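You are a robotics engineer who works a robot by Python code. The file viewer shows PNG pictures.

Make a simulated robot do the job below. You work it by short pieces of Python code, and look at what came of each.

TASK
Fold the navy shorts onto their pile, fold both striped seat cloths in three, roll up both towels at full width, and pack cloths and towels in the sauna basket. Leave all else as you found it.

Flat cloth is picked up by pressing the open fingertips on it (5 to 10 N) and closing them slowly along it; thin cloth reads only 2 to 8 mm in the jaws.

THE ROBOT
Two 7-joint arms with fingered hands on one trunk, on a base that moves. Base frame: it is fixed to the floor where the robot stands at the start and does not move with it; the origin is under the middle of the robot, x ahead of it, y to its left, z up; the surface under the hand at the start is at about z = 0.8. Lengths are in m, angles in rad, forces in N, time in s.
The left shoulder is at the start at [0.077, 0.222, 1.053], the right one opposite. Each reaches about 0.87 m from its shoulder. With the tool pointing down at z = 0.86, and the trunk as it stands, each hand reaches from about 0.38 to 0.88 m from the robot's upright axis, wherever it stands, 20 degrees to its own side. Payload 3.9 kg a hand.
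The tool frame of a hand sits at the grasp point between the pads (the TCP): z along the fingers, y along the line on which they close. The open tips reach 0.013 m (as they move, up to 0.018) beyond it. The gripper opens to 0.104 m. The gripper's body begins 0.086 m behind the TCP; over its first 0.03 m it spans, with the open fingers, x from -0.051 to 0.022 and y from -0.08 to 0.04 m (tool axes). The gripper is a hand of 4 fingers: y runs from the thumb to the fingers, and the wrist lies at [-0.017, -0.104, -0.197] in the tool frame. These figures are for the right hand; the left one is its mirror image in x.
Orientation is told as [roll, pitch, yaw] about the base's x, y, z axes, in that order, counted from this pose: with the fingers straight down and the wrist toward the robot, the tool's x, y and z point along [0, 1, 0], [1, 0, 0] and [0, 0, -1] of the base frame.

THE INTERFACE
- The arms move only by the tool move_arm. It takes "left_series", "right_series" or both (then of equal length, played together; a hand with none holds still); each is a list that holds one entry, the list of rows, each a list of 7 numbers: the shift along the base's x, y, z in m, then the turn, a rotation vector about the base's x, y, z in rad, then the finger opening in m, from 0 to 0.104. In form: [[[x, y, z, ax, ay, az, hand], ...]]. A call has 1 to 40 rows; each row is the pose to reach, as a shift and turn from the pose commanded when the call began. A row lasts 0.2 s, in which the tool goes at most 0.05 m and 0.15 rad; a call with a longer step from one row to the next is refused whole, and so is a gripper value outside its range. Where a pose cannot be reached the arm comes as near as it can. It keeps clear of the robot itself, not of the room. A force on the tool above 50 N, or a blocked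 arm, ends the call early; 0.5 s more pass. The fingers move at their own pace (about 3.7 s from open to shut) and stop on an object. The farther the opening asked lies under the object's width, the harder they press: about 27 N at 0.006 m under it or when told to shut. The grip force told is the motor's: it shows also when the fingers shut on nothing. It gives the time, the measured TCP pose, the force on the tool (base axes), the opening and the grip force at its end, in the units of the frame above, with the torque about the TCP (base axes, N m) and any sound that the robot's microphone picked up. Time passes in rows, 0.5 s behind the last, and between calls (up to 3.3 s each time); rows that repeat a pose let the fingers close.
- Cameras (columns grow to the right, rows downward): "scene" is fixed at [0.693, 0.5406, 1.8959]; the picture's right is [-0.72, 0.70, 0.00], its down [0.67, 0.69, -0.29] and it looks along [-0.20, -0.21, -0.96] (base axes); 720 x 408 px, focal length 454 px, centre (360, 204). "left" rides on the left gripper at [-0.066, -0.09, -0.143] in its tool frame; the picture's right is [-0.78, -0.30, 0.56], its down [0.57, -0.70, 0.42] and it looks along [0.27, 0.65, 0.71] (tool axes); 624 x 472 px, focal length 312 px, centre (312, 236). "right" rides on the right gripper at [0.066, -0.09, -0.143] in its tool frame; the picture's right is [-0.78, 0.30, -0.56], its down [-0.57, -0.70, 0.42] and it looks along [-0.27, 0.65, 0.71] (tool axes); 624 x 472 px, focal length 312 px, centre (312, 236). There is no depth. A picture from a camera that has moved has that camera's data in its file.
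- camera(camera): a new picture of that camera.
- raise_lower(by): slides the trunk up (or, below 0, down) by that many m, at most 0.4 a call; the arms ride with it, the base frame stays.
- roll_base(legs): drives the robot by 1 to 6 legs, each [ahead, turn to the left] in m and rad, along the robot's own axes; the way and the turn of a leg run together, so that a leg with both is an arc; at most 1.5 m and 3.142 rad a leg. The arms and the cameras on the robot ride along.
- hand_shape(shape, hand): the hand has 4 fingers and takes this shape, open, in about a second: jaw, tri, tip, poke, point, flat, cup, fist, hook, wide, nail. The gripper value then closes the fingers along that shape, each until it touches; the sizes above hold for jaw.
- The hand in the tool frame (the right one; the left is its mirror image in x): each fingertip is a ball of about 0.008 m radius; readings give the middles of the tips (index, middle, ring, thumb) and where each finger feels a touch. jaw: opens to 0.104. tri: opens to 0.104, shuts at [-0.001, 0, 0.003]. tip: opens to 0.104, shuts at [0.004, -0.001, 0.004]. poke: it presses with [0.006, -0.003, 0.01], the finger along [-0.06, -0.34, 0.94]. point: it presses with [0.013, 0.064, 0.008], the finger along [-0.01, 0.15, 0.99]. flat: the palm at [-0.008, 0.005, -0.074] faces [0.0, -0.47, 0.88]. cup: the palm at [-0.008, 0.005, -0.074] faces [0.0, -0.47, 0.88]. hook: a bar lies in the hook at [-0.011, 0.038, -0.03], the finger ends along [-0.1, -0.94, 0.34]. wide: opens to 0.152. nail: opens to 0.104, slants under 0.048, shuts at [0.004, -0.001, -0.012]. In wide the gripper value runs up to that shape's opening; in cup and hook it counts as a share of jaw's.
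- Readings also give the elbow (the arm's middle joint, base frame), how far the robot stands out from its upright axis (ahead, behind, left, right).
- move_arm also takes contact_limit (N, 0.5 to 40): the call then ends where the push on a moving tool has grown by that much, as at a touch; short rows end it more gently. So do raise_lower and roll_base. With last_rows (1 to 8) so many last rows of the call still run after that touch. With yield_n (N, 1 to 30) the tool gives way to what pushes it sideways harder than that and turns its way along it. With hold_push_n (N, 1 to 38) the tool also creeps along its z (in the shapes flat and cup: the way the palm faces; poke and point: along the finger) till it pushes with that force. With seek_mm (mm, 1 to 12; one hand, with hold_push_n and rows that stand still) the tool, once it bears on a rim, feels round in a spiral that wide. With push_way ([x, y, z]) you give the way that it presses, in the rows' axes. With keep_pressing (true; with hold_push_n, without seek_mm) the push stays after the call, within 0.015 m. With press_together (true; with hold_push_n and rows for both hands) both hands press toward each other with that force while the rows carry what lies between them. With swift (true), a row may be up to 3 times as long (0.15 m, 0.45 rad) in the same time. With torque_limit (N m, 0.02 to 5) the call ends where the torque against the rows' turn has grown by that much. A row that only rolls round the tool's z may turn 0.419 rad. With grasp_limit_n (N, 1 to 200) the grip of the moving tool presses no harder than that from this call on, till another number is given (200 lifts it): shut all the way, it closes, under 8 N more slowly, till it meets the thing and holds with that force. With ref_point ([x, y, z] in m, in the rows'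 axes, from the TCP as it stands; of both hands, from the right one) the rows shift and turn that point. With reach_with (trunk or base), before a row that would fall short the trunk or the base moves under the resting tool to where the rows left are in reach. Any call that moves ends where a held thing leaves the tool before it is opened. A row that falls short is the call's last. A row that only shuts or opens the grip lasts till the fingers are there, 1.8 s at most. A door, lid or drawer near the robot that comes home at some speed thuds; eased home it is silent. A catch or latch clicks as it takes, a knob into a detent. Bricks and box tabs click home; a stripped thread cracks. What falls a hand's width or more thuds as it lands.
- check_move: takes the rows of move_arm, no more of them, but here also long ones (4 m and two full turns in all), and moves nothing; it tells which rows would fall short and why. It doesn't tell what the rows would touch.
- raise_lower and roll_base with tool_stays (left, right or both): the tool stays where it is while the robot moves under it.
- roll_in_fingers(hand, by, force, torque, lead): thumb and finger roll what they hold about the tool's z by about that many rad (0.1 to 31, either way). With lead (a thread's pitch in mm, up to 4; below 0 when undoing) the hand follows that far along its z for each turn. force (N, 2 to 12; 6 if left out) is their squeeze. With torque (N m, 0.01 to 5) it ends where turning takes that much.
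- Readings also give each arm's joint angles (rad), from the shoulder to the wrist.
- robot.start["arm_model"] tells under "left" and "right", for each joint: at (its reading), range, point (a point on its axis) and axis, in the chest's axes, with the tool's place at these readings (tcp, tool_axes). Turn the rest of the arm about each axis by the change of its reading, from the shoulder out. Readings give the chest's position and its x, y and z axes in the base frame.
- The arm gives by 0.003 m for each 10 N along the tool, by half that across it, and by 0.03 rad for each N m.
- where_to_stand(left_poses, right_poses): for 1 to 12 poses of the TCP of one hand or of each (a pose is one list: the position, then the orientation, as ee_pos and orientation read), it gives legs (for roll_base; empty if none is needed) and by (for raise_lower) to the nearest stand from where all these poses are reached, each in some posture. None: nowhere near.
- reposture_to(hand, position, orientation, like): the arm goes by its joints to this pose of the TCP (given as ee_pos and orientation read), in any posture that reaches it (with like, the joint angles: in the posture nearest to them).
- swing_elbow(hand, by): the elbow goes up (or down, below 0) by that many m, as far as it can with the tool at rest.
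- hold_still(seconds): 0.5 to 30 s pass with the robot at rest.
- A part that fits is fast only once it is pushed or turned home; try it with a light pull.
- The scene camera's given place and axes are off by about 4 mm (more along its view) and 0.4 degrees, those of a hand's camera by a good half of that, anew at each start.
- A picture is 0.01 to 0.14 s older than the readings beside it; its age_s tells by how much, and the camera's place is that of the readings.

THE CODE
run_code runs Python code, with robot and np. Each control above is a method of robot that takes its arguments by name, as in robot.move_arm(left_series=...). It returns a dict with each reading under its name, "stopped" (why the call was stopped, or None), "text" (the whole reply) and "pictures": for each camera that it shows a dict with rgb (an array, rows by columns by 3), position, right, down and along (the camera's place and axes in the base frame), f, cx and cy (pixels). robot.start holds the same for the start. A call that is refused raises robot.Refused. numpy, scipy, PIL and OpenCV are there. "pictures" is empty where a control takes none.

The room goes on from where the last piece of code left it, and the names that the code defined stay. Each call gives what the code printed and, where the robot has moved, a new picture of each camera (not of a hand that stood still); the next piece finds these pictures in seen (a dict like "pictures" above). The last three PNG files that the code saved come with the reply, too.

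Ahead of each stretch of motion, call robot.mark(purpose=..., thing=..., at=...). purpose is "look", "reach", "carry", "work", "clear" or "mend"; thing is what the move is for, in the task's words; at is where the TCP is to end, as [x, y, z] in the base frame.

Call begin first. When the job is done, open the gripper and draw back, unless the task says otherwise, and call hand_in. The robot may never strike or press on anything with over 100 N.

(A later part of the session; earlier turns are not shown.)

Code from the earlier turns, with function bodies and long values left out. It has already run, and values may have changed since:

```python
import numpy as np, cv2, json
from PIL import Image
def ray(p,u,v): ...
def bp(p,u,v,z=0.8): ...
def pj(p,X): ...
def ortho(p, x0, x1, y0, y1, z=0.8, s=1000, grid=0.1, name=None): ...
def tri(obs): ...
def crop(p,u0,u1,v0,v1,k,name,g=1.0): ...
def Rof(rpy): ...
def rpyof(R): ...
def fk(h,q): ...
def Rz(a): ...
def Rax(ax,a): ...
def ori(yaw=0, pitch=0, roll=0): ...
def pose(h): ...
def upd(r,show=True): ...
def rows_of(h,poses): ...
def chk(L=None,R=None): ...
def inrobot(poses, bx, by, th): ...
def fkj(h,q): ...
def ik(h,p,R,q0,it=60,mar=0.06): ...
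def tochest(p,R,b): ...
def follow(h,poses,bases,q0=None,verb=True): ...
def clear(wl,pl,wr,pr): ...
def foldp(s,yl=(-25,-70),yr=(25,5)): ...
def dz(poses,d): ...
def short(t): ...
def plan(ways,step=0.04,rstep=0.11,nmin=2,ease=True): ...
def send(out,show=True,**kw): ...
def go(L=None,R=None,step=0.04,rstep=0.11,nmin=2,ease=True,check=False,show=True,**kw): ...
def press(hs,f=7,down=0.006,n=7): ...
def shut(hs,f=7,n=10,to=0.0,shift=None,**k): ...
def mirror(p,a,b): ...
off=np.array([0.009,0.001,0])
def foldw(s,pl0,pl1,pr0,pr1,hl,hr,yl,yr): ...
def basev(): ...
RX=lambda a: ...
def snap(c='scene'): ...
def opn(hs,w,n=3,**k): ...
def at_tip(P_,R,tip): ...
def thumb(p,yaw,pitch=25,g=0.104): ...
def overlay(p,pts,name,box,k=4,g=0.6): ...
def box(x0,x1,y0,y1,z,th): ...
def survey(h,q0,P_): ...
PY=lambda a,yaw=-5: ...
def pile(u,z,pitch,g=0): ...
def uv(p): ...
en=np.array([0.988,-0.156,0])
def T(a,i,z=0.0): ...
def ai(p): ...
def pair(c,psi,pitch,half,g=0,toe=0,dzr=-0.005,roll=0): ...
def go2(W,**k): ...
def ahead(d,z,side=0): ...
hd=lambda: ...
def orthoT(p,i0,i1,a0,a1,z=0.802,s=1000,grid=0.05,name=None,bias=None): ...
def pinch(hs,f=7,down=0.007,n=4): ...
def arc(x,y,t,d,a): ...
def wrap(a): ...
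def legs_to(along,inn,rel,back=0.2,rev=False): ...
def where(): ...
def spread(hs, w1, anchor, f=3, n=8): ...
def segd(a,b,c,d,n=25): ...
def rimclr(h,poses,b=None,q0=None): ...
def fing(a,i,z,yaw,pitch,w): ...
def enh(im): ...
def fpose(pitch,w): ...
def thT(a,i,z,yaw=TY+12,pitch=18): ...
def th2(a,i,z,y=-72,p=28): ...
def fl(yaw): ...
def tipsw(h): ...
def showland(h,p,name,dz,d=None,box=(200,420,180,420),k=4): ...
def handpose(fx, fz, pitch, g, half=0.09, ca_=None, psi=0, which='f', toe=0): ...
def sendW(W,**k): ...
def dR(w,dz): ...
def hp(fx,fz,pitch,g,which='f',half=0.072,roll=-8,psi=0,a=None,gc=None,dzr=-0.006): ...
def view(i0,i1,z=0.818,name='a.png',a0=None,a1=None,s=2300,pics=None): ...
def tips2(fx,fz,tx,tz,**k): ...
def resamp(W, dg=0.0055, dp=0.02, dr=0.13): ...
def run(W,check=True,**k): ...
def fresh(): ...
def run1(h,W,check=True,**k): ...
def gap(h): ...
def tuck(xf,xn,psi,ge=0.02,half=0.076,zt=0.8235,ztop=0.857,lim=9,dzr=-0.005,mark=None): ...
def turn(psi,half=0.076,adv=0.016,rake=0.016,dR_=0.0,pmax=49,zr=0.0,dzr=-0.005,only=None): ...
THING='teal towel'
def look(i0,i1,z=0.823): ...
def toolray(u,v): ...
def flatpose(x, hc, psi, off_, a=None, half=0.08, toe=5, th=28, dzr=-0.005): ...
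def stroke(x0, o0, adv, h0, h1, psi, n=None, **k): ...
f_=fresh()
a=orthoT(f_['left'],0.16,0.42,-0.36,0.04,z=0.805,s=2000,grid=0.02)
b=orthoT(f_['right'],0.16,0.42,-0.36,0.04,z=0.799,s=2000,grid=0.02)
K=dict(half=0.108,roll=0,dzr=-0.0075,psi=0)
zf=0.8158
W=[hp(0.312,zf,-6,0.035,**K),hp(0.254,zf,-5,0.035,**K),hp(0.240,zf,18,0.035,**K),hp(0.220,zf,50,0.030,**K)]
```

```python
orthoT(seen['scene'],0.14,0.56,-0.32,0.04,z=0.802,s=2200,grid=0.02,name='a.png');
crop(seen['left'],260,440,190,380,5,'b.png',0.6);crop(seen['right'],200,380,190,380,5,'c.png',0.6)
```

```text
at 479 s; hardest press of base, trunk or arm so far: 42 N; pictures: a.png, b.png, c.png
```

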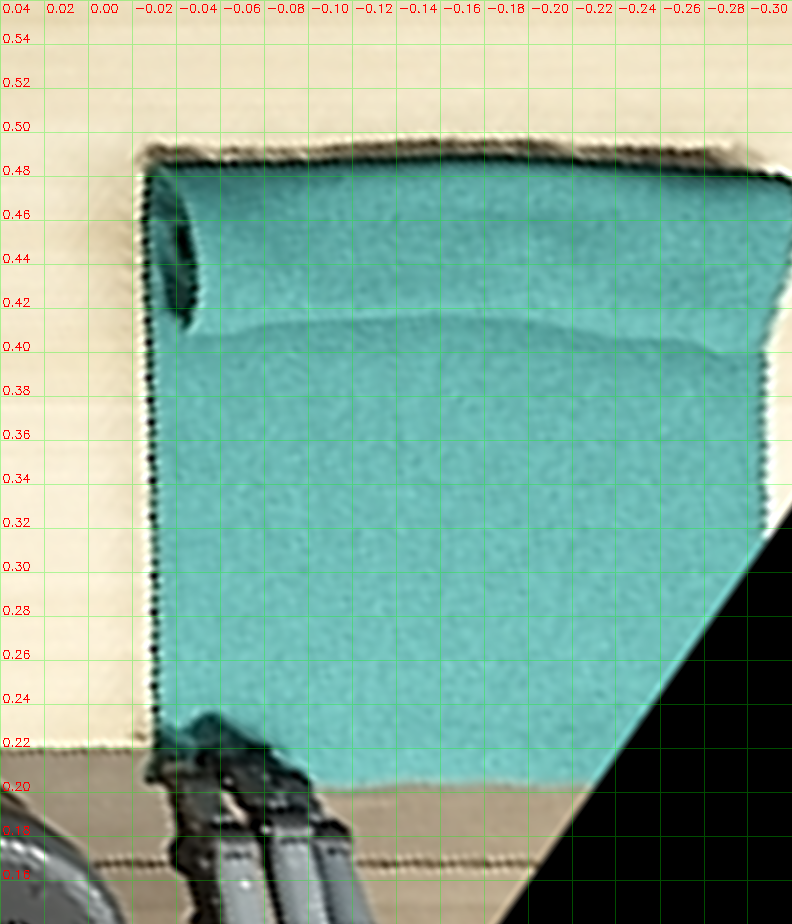

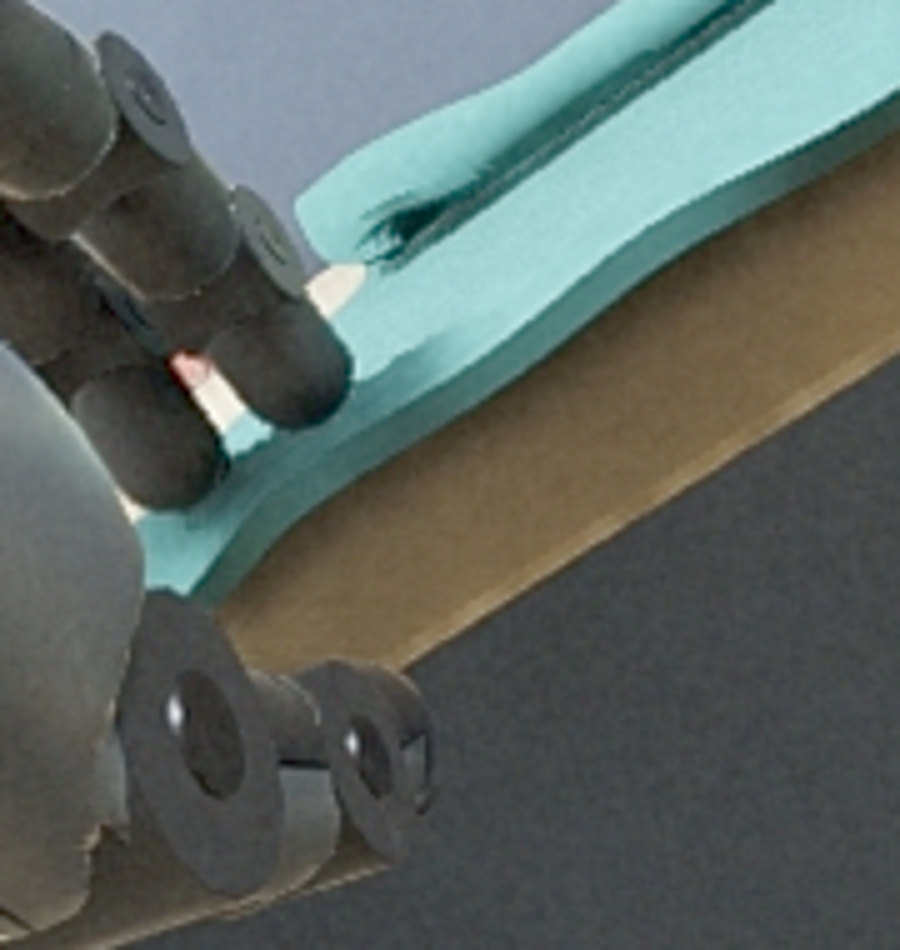

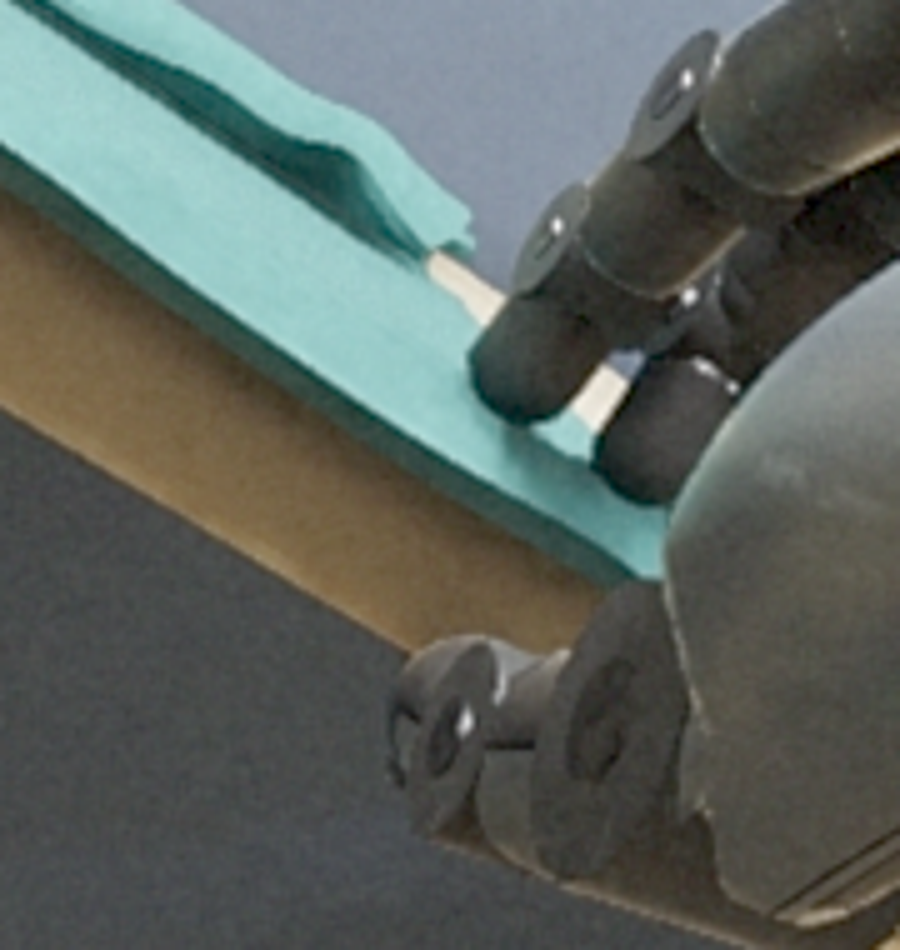

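```python
W=[hp(0.2175,zf-0.0005,53,0.018,**K),hp(0.2165,zf-0.001,54,0.004,**K)]
W+=[tuple((a[0],a[1],0.0) for a in W[-1])]
X=resamp(W);X+=[X[-1]]*3
r=sendW(X,grasp_limit_n=20)
for h in('left','right'):print([ai(t).tolist() for t in tipsw(h)])
f_=fresh();crop(f_['left'],260,440,190,380,4,'b.png',0.6);crop(f_['right'],200,380,190,380,4,'c.png',0.6)
```

```text
t 481.4 stopped: None base [-0.2692, -0.1141, -0.159] chest z 1.1378
  left [0.194, -0.0912, 0.8091] [ -0. -54.  -9.] F [-1.3, -3.2, -1.3] w 0.0 g 19.5
  right [0.1606, -0.3052, 0.8045] [ -0. -54.  -9.] F [-0.7, 4.4, 5.0] w 0.0 g 20.1
[[-0.067, 0.213, 0.811], [-0.049, 0.211, 0.809], [-0.031, 0.208, 0.81], [-0.059, 0.203, 0.799]]
[[-0.27, 0.214, 0.807], [-0.287, 0.215, 0.806], [-0.305, 0.208, 0.805], [-0.279, 0.205, 0.796]]
at 482 s; hardest press of base, trunk or arm so far: 42 N; pictures: scene, right, left, b.png, c.png
```

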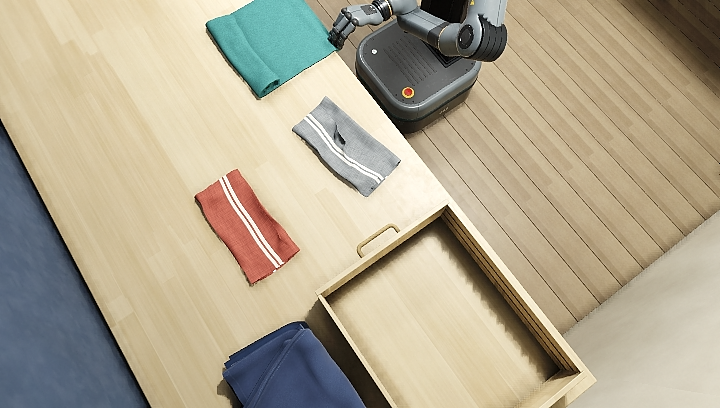

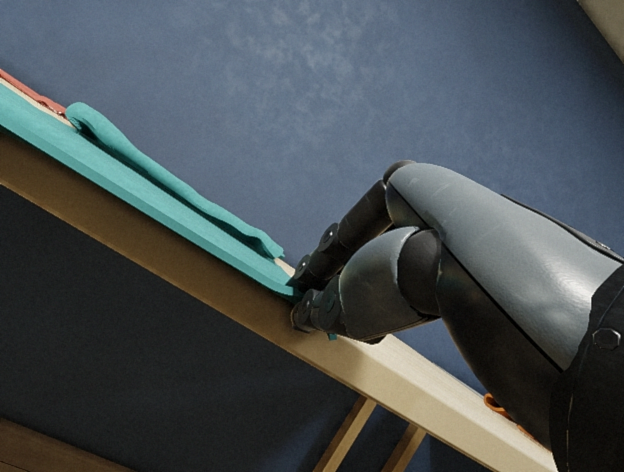

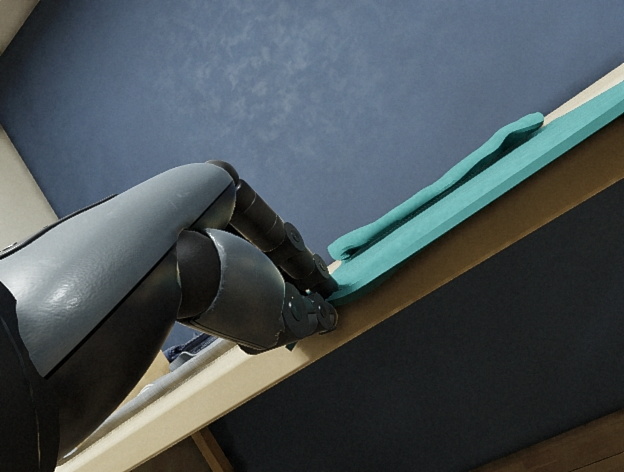

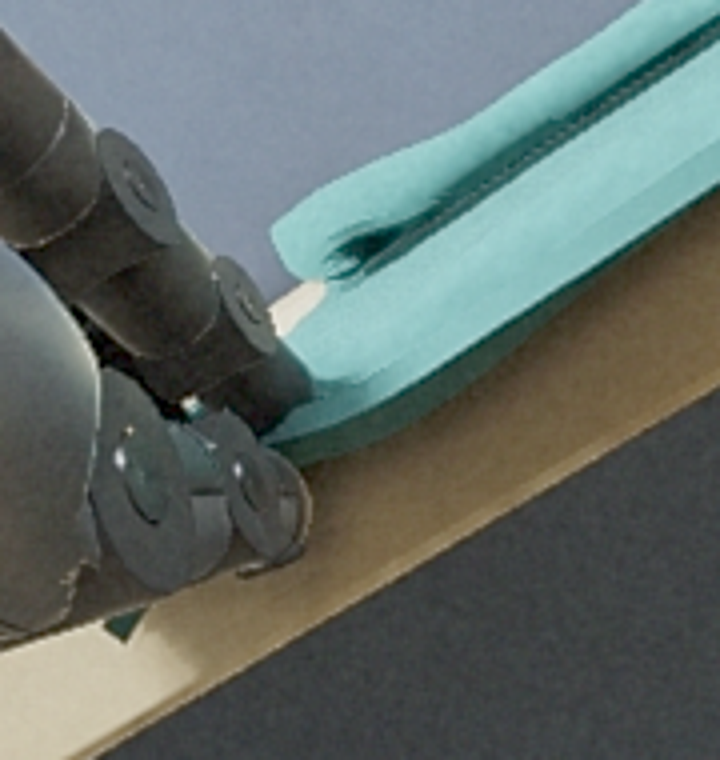

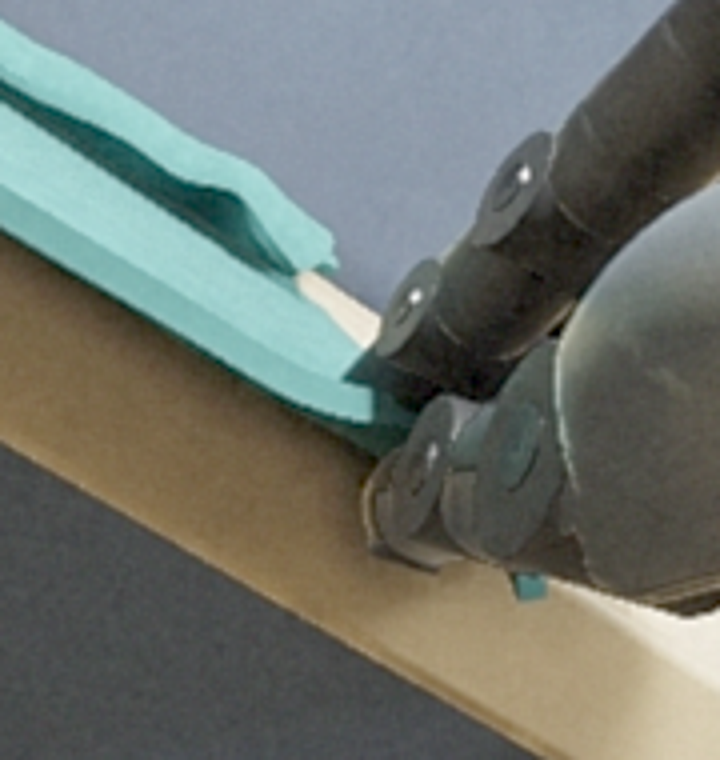

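```python
def cp(x,z,p,g=0.0,half=0.1065,a=None,dzr=-0.006): return hp(x,z,p,0,which='c',gc=g,half=half,roll=0,dzr=dzr,a=a)
W=[cp(0.212,0.84,54),cp(0.27,0.97,55),cp(0.39,1.15,57),cp(0.52,1.28,60),cp(0.635,1.315,62)]
robot.mark(purpose='mend',thing=THING,at=W[-1][0][0].tolist())
r=go2(W,check=True,step=0.035)
```

```text
t 487.5 stopped: None base [-0.2692, -0.1141, -0.159] chest z 1.1368
  left [0.6197, -0.1609, 1.3138] [  1. -62. -10.] F [-0.6, -2.6, -2.3] w 0.0 g 20.2
  right [0.5861, -0.3703, 1.3059] [  0. -61.  -9.] F [0.7, 1.3, -0.7] w 0.0 g 20.4
at 488 s; hardest press of base, trunk or arm so far: 42 N; pictures: scene, right, left
```

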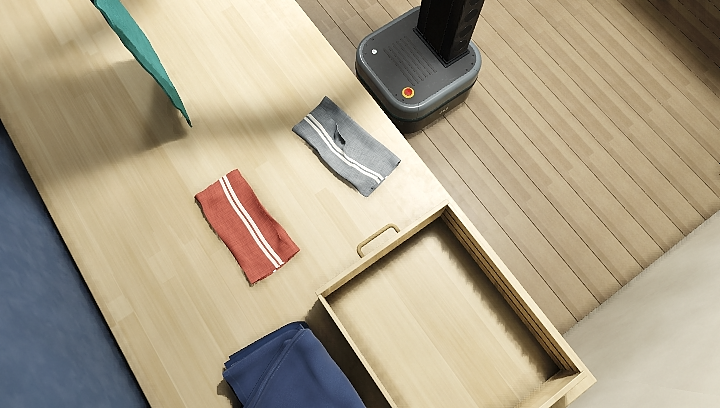

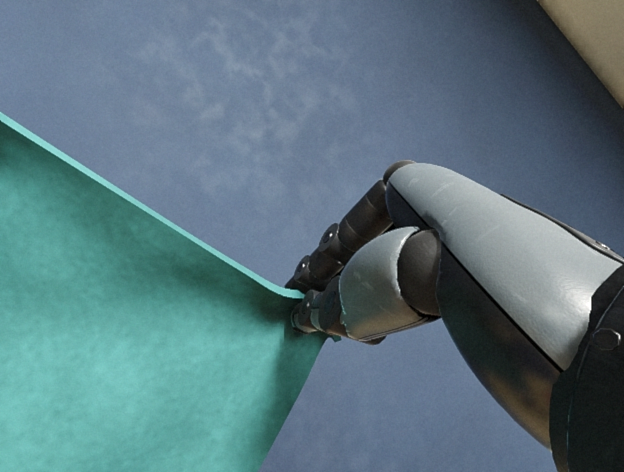

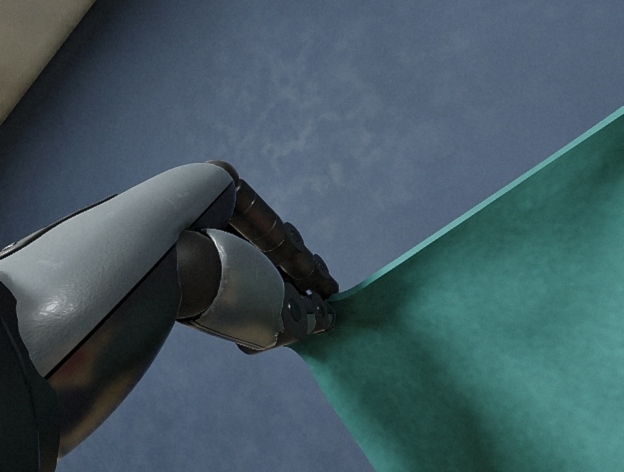

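```python
crop(seen['scene'],70,230,0,160,6,'a.png',0.8)
for u,v in((191,127),(100,12)):
    print([ai(bp(seen['scene'],u,v,z)+off).tolist() for z in(0.82,0.84,0.86,0.9)])
```

```text
[[-0.045, 0.664, 0.82], [-0.032, 0.663, 0.84], [-0.019, 0.662, 0.86], [0.006, 0.66, 0.9]]
[[-0.509, 0.7, 0.82], [-0.488, 0.699, 0.84], [-0.466, 0.697, 0.86], [-0.423, 0.694, 0.9]]
at 488 s; hardest press of base, trunk or arm so far: 42 N; pictures: a.png
```

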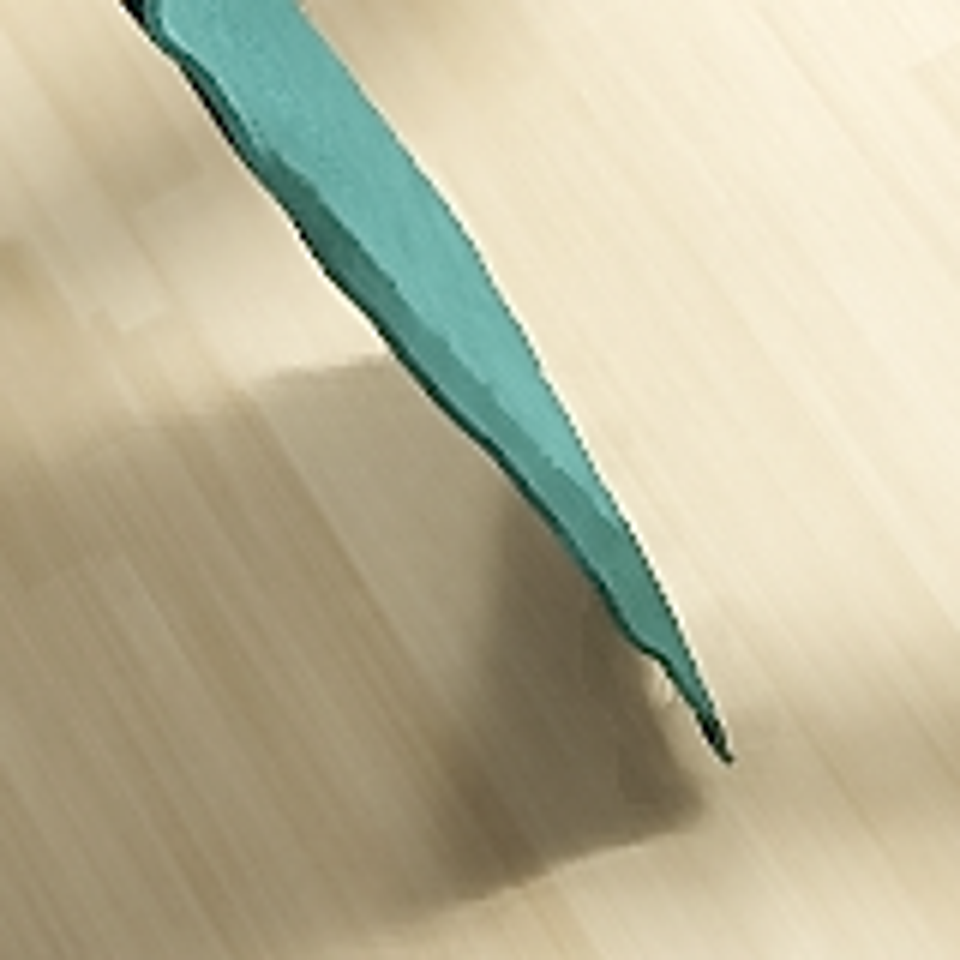

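```python
W=[cp(0.625,1.262,61),cp(0.56,1.20,60),cp(0.40,1.05,57),cp(0.26,0.905,52),cp(0.182,0.835,46)]
robot.mark(purpose='mend',thing=THING,at=W[-1][0][0].tolist())
r=go2(W,check=True,step=0.03)
f_=fresh();orthoT(f_['scene'],0.14,0.74,-0.36,0.04,z=0.802,s=1600,grid=0.02,name='a.png');
```

```text
t 493.9 stopped: None base [-0.2692, -0.1141, -0.159] chest z 1.1369
  left [0.17, -0.0889, 0.8356] [ -0. -46.  -9.] F [-0.5, -2.9, -1.6] w 0.0 g 19.9
  right [0.1368, -0.2998, 0.8294] [  0. -46.  -9.] F [1.0, 2.1, -0.6] w 0.0 g 19.8
at 494 s; hardest press of base, trunk or arm so far: 42 N; pictures: scene, right, left, a.png
```

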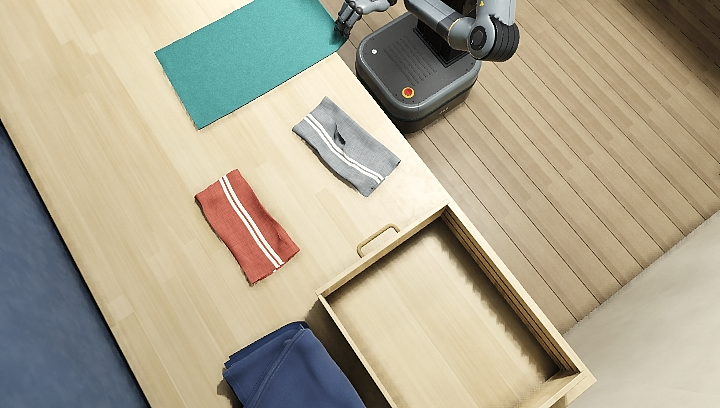

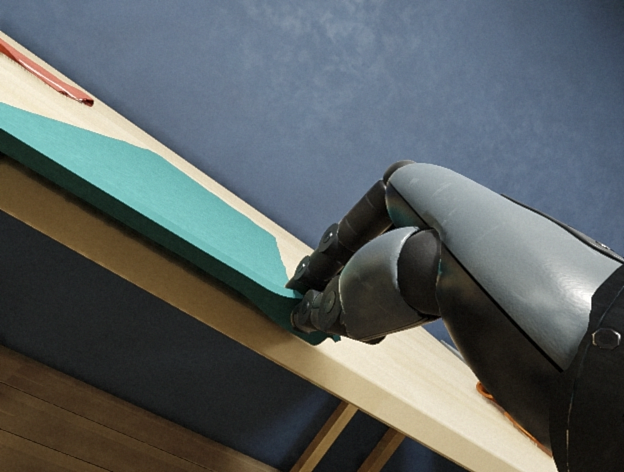

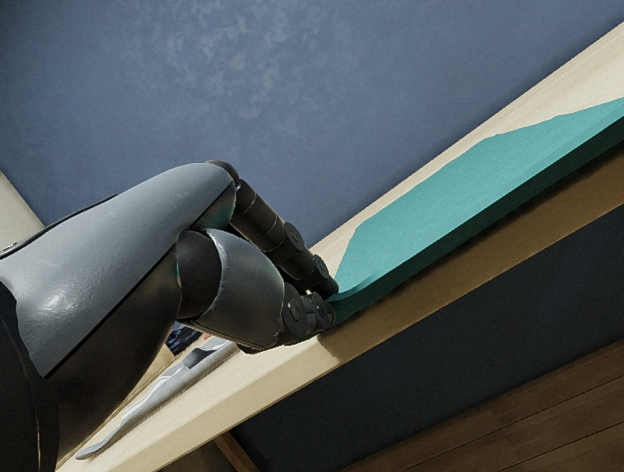

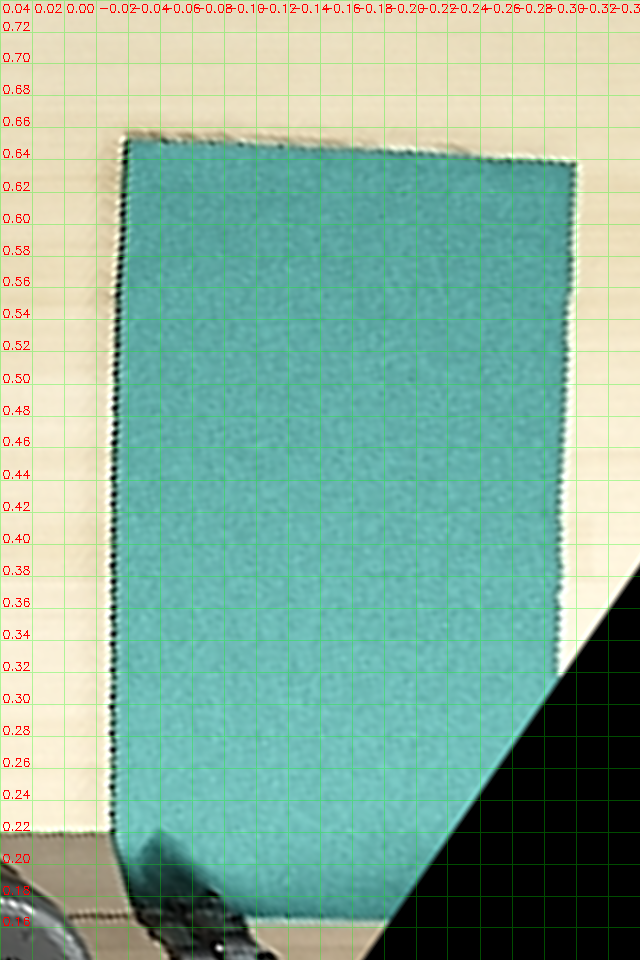

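```python
W=[cp(0.192,0.848,30),cp(0.216,0.858,5),cp(0.244,0.850,-20),cp(0.268,0.830,-42)]
robot.mark(purpose='work',thing=THING,at=W[-1][0][0].tolist())
r=run(W,dp=0.012,dr=0.125)
f_=fresh();orthoT(f_['scene'],0.14,0.74,-0.36,0.04,z=0.802,s=1600,grid=0.02,name='a.png');
view(0.18,0.33,z=0.815,pics=f_,name='b.png')
```

```text
t 497.1 stopped: None base [-0.2692, -0.1141, -0.159] chest z 1.137
  left [0.2559, -0.104, 0.8301] [ 0. 43. -9.] F [0.4, -1.5, 1.5] w 0.0 g 19.7
  right [0.2221, -0.3125, 0.8241] [ 0. 42. -9.] F [0.7, 3.3, -0.2] w 0.0 g 19.9
at 498 s; hardest press of base, trunk or arm so far: 42 N; pictures: scene, right, left, a.png, b.png
```

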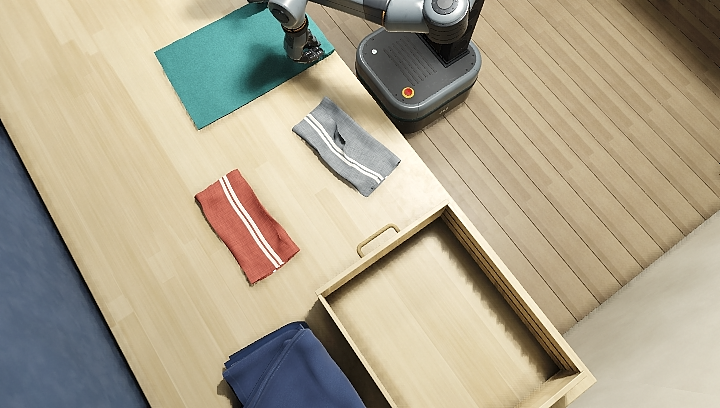

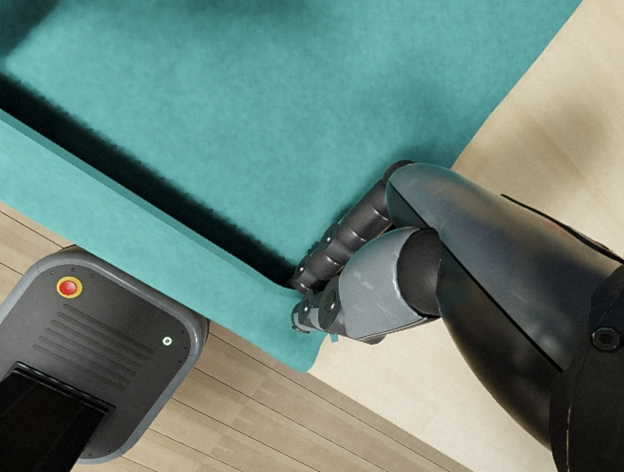

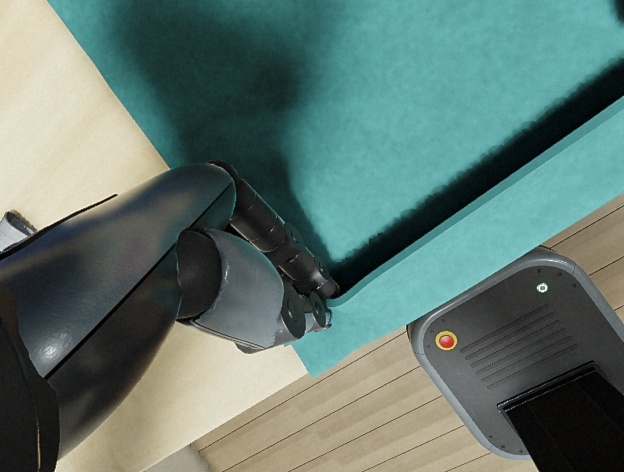

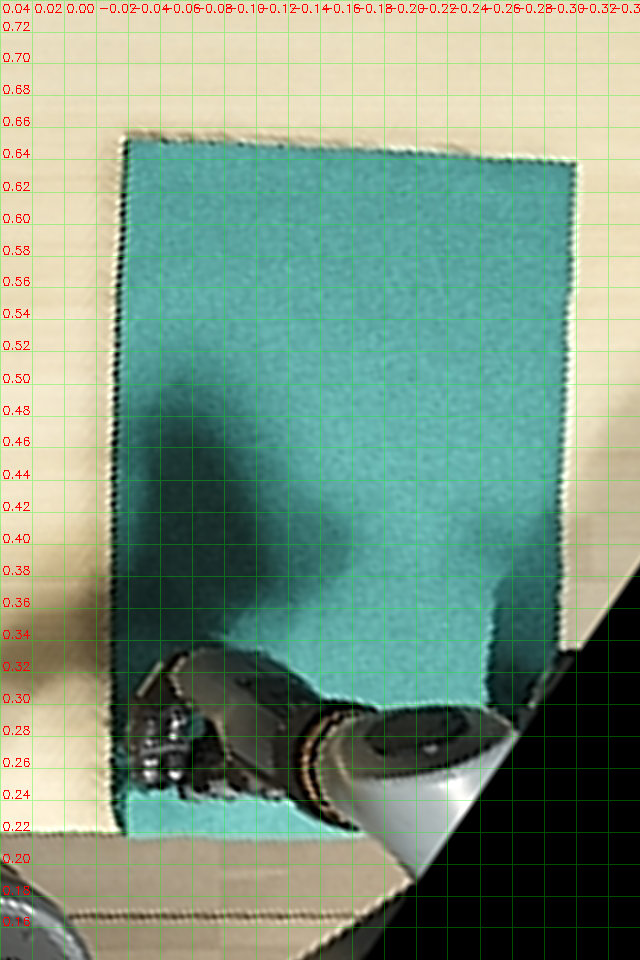

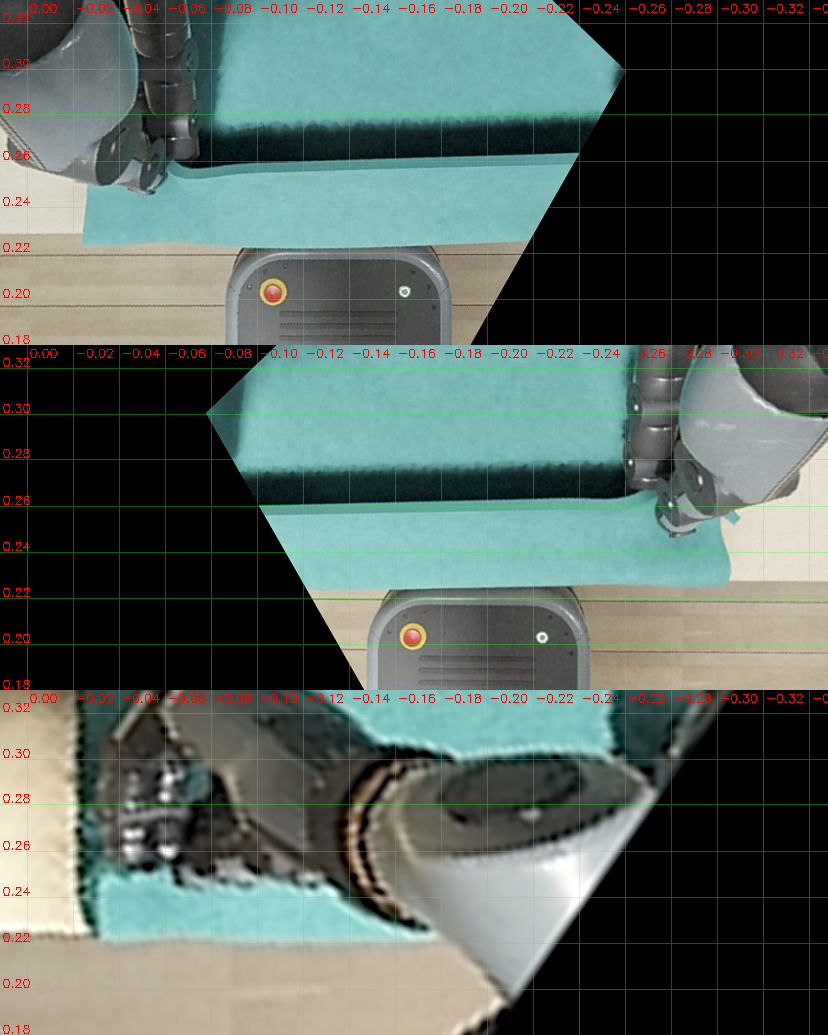

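```python
K=dict(half=0.1055,roll=0,dzr=-0.0065,psi=0)
W=[cp(0.275,0.829,-42,half=0.106),tips2(0.290,0.8205,0.270,0.835,**K),tips2(0.304,0.8215,0.270,0.838,**K),tips2(0.305,0.838,0.265,0.853,**K),tips2(0.272,0.846,0.222,0.850,**K)]
r=run(W,dp=0.012,dr=0.125)
f_=fresh();view(0.18,0.33,z=0.812,pics=f_,name='b.png')
```

```text
t 503.2 stopped: None base [-0.2692, -0.1141, -0.159] chest z 1.137
  left [0.2341, -0.099, 0.8521] [ 0.  4. -9.] F [-0.3, 0.0, 0.3] w 0.0344 g 0.1
  right [0.2013, -0.3094, 0.845] [-0.  4. -9.] F [0.4, 0.6, -0.4] w 0.0332 g 0.2
at 503 s; hardest press of base, trunk or arm so far: 42 N; pictures: scene, right, left, b.png
```

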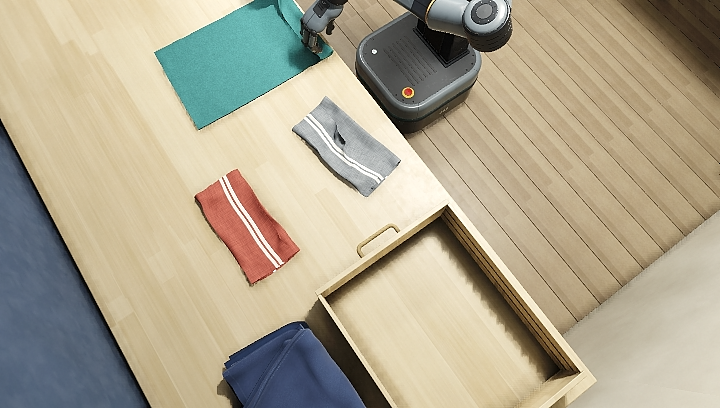

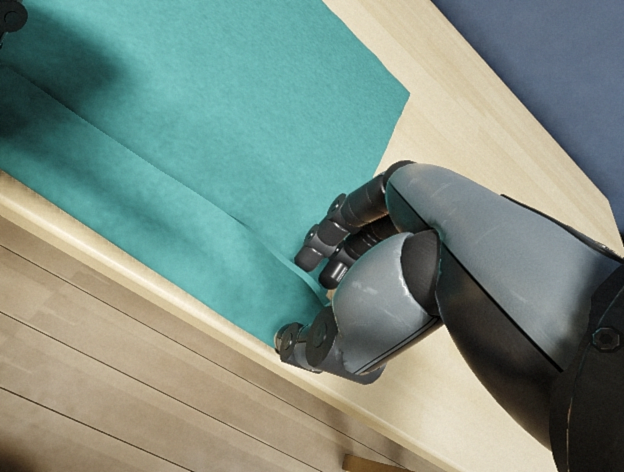

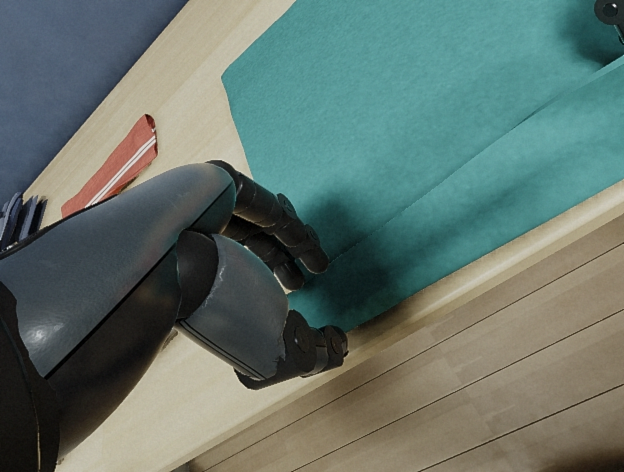

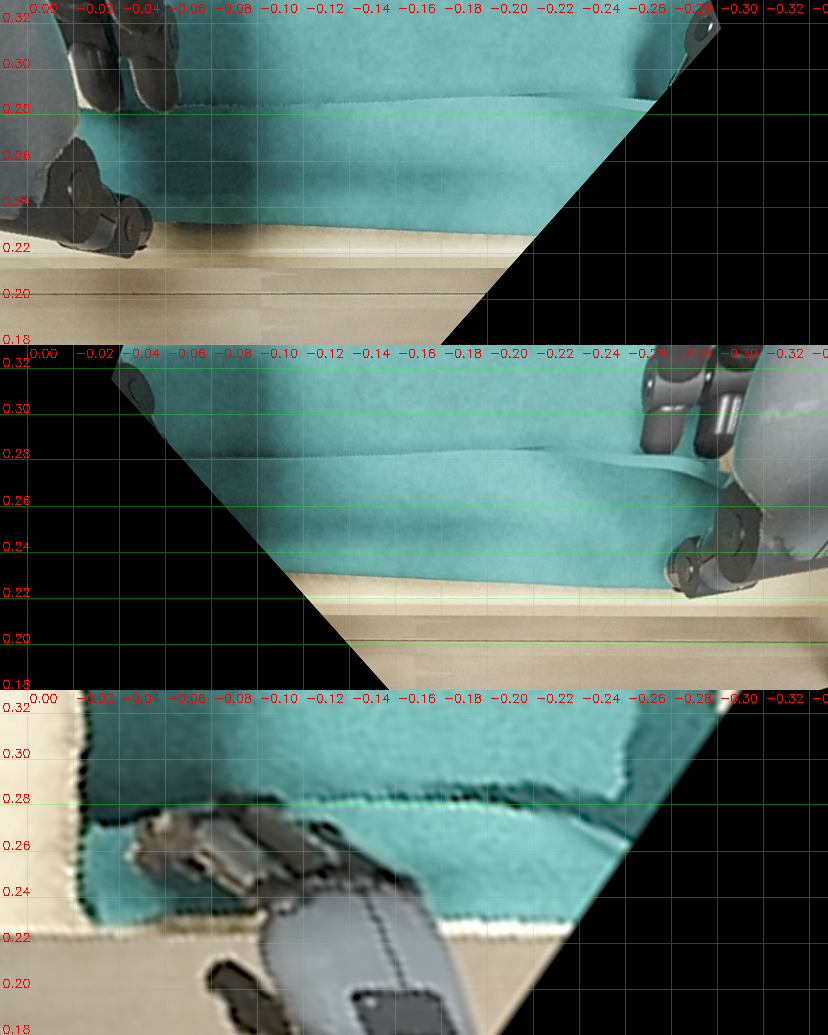

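```python
def sk(w,dx):  # skew: left +dx/2, right -dx/2 in 'in'
    return ((w[0][0]+en*dx/2,w[0][1],w[0][2]),(w[1][0]-en*dx/2,w[1][1],w[1][2]))
def slide(xt,t,depth=0.028,xe=0.218,pe=55,dx=0.0,half=0.106,ztop=None,gopen=0.035,pre=None,dzr=-0.007,p0=8):
    # fingertips land on the roll (trailing edge xt, pressed thickness t), draw it over the edge; thumbs dip under
    K=dict(half=half,roll=0,dzr=dzr,psi=0);z=0.8112+t
    xl=xt+depth;ztop=ztop or z+0.034
    W=list(pre or [])+[sk(hp(xl-0.005,ztop,0,gopen,**K),dx),sk(hp(xl,z+0.008,p0*0.6,gopen,**K),dx),sk(hp(xl,z,p0,gopen,**K),dx)]
    W+=[sk(hp(xl+(xe-xl)*0.5,z,(p0+pe)*0.42,gopen,**K),dx*0.5),hp(xe,z-0.0005,pe,gopen-0.004,**K)]
    robot.mark(purpose='work',thing=THING,at=W[-1][0][0].tolist())
    return run(W,dp=0.014,dr=0.125)
K=dict(half=0.106,roll=0,dzr=-0.003,psi=0)
r=slide(0.229,0.0075,dx=0.005,ztop=0.858,pre=[hp(0.270,0.858,-3,0.035,**K)])
f_=fresh();orthoT(f_['scene'],0.14,0.34,-0.32,0.04,z=0.81,s=2400,grid=0.02,name='a.png');
crop(f_['left'],260,500,150,380,4,'b.png',0.6);crop(f_['right'],140,380,150,380,4,'c.png',0.6)
```

```text
t 506.3 stopped: None base [-0.2692, -0.1141, -0.159] chest z 1.1369
  left [0.1892, -0.0927, 0.8015] [  0. -55.  -9.] F [0.0, -1.8, -1.3] w 0.0309 g 0.1
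  right [0.1561, -0.3022, 0.7947] [  0. -55.  -9.] F [0.8, 0.1, 0.4] w 0.0317 g 0.1
at 506 s; hardest press of base, trunk or arm so far: 42 N; pictures: scene, right, left, a.png, b.png, c.png
```

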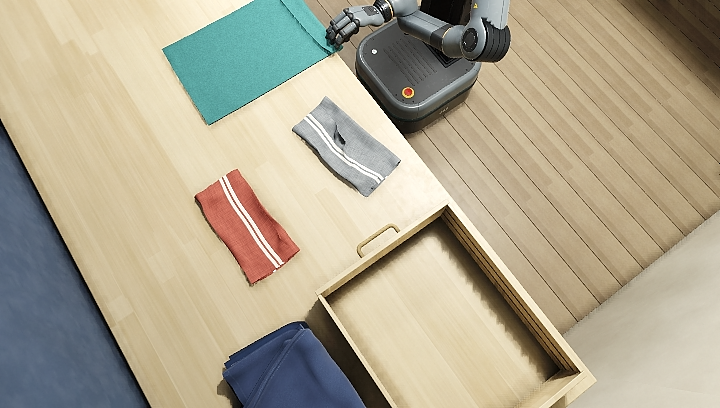

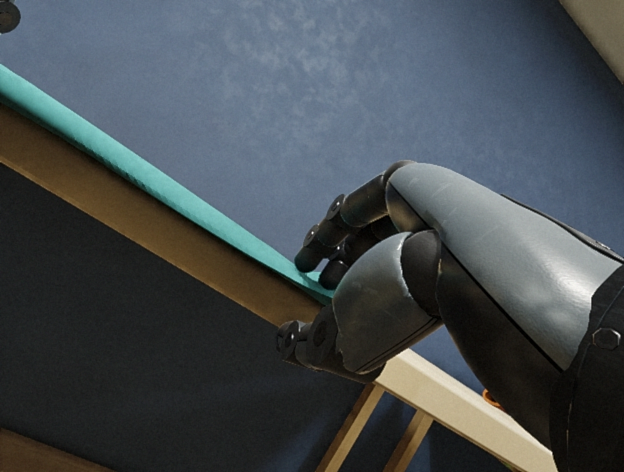

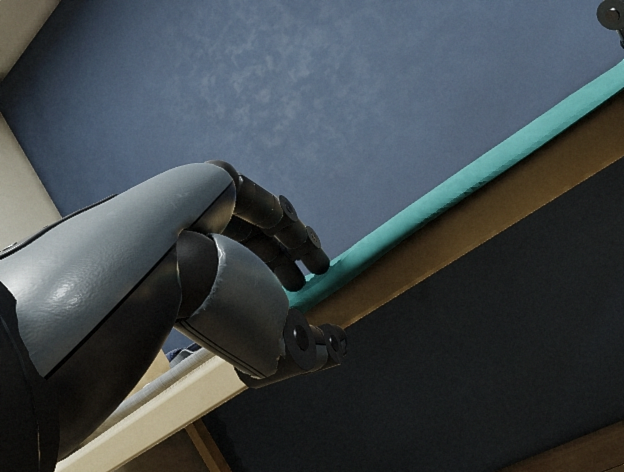

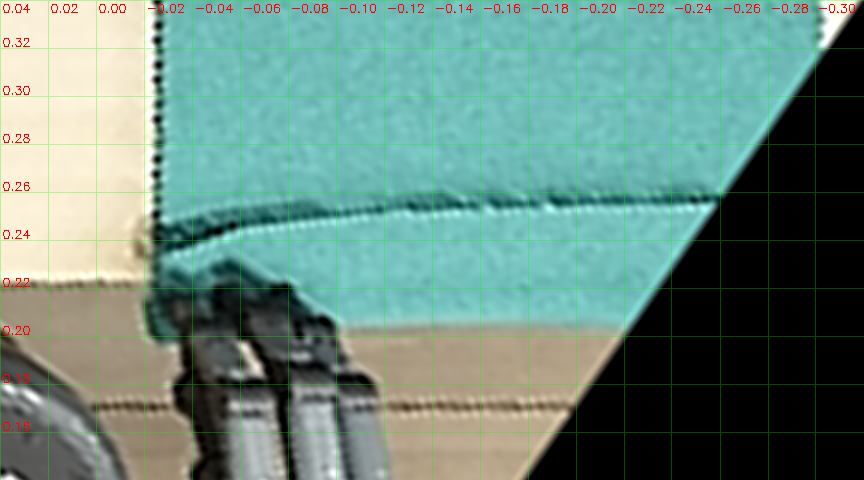

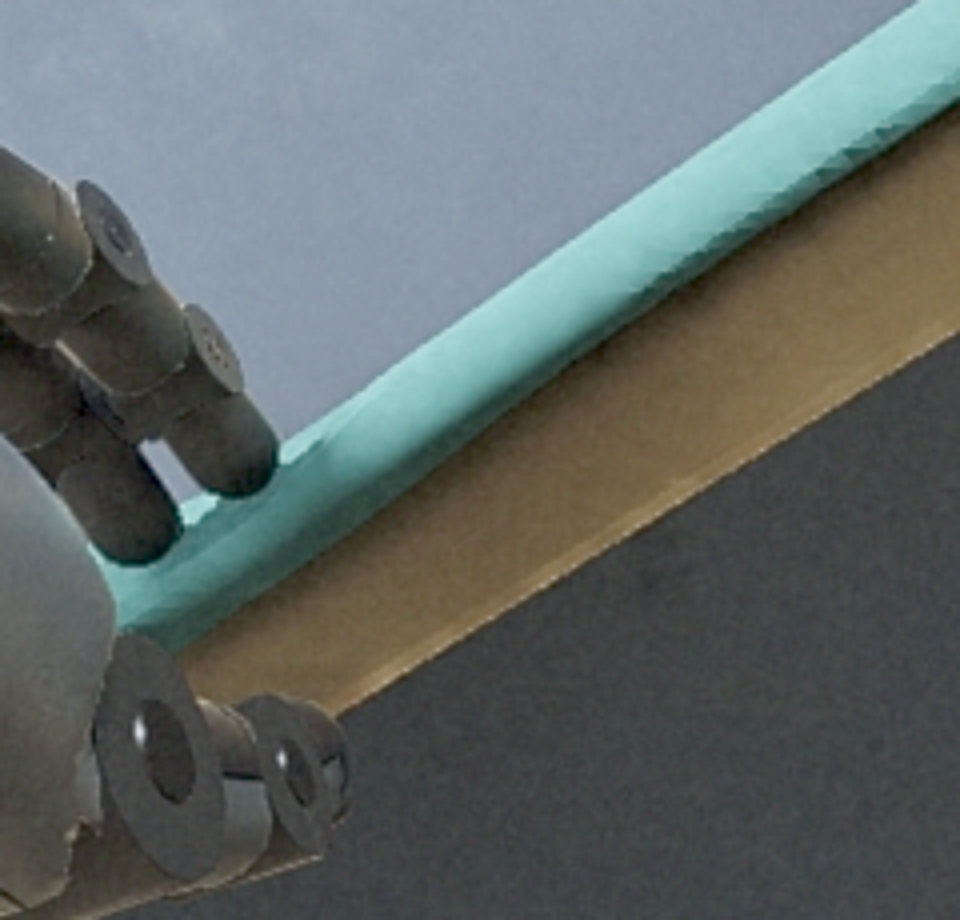

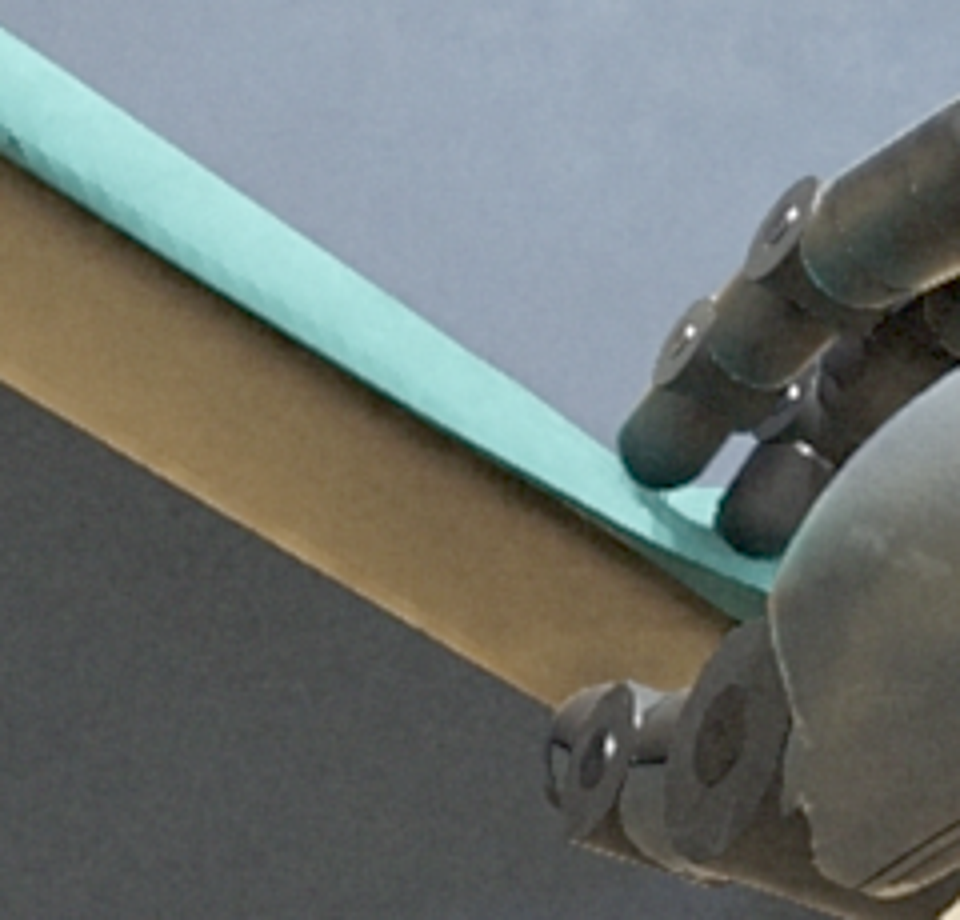

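```python
def nip(t,xe=0.216,pe=56,half=0.106,lim=12,dzr=-0.007,gmin=0.0,gopen=0.031):
    K=dict(half=half,roll=0,dzr=dzr,psi=0);z=0.8112+t
    W=[hp(xe+0.001,z-0.0005,pe,(gopen+t)/2,**K),hp(xe,z-0.001,pe,t,**K)]
    W+=[tuple((a[0],a[1],gmin) for a in W[-1])]
    X=resamp(W);X+=[X[-1]]*2
    r=sendW(X,grasp_limit_n=lim);print('gaps',round(gap('left'),4),round(gap('right'),4));return r
r=nip(0.0075)
f_=fresh();crop(f_['left'],260,500,150,380,4,'b.png',0.6);crop(f_['right'],140,380,150,380,4,'c.png',0.6)
```

```text
t 508.8 stopped: None base [-0.2692, -0.1141, -0.159] chest z 1.137
  left [0.1931, -0.0934, 0.8112] [  0. -56.  -9.] F [-2.1, -1.7, 1.0] w 0.0 g 12.2
  right [0.1613, -0.3026, 0.804] [ -0. -56.  -9.] F [1.9, 0.3, 2.9] w 0.0055 g 11.4
gaps -0.0004 0.0037
at 509 s; hardest press of base, trunk or arm so far: 42 N; pictures: scene, right, left, b.png, c.png
```

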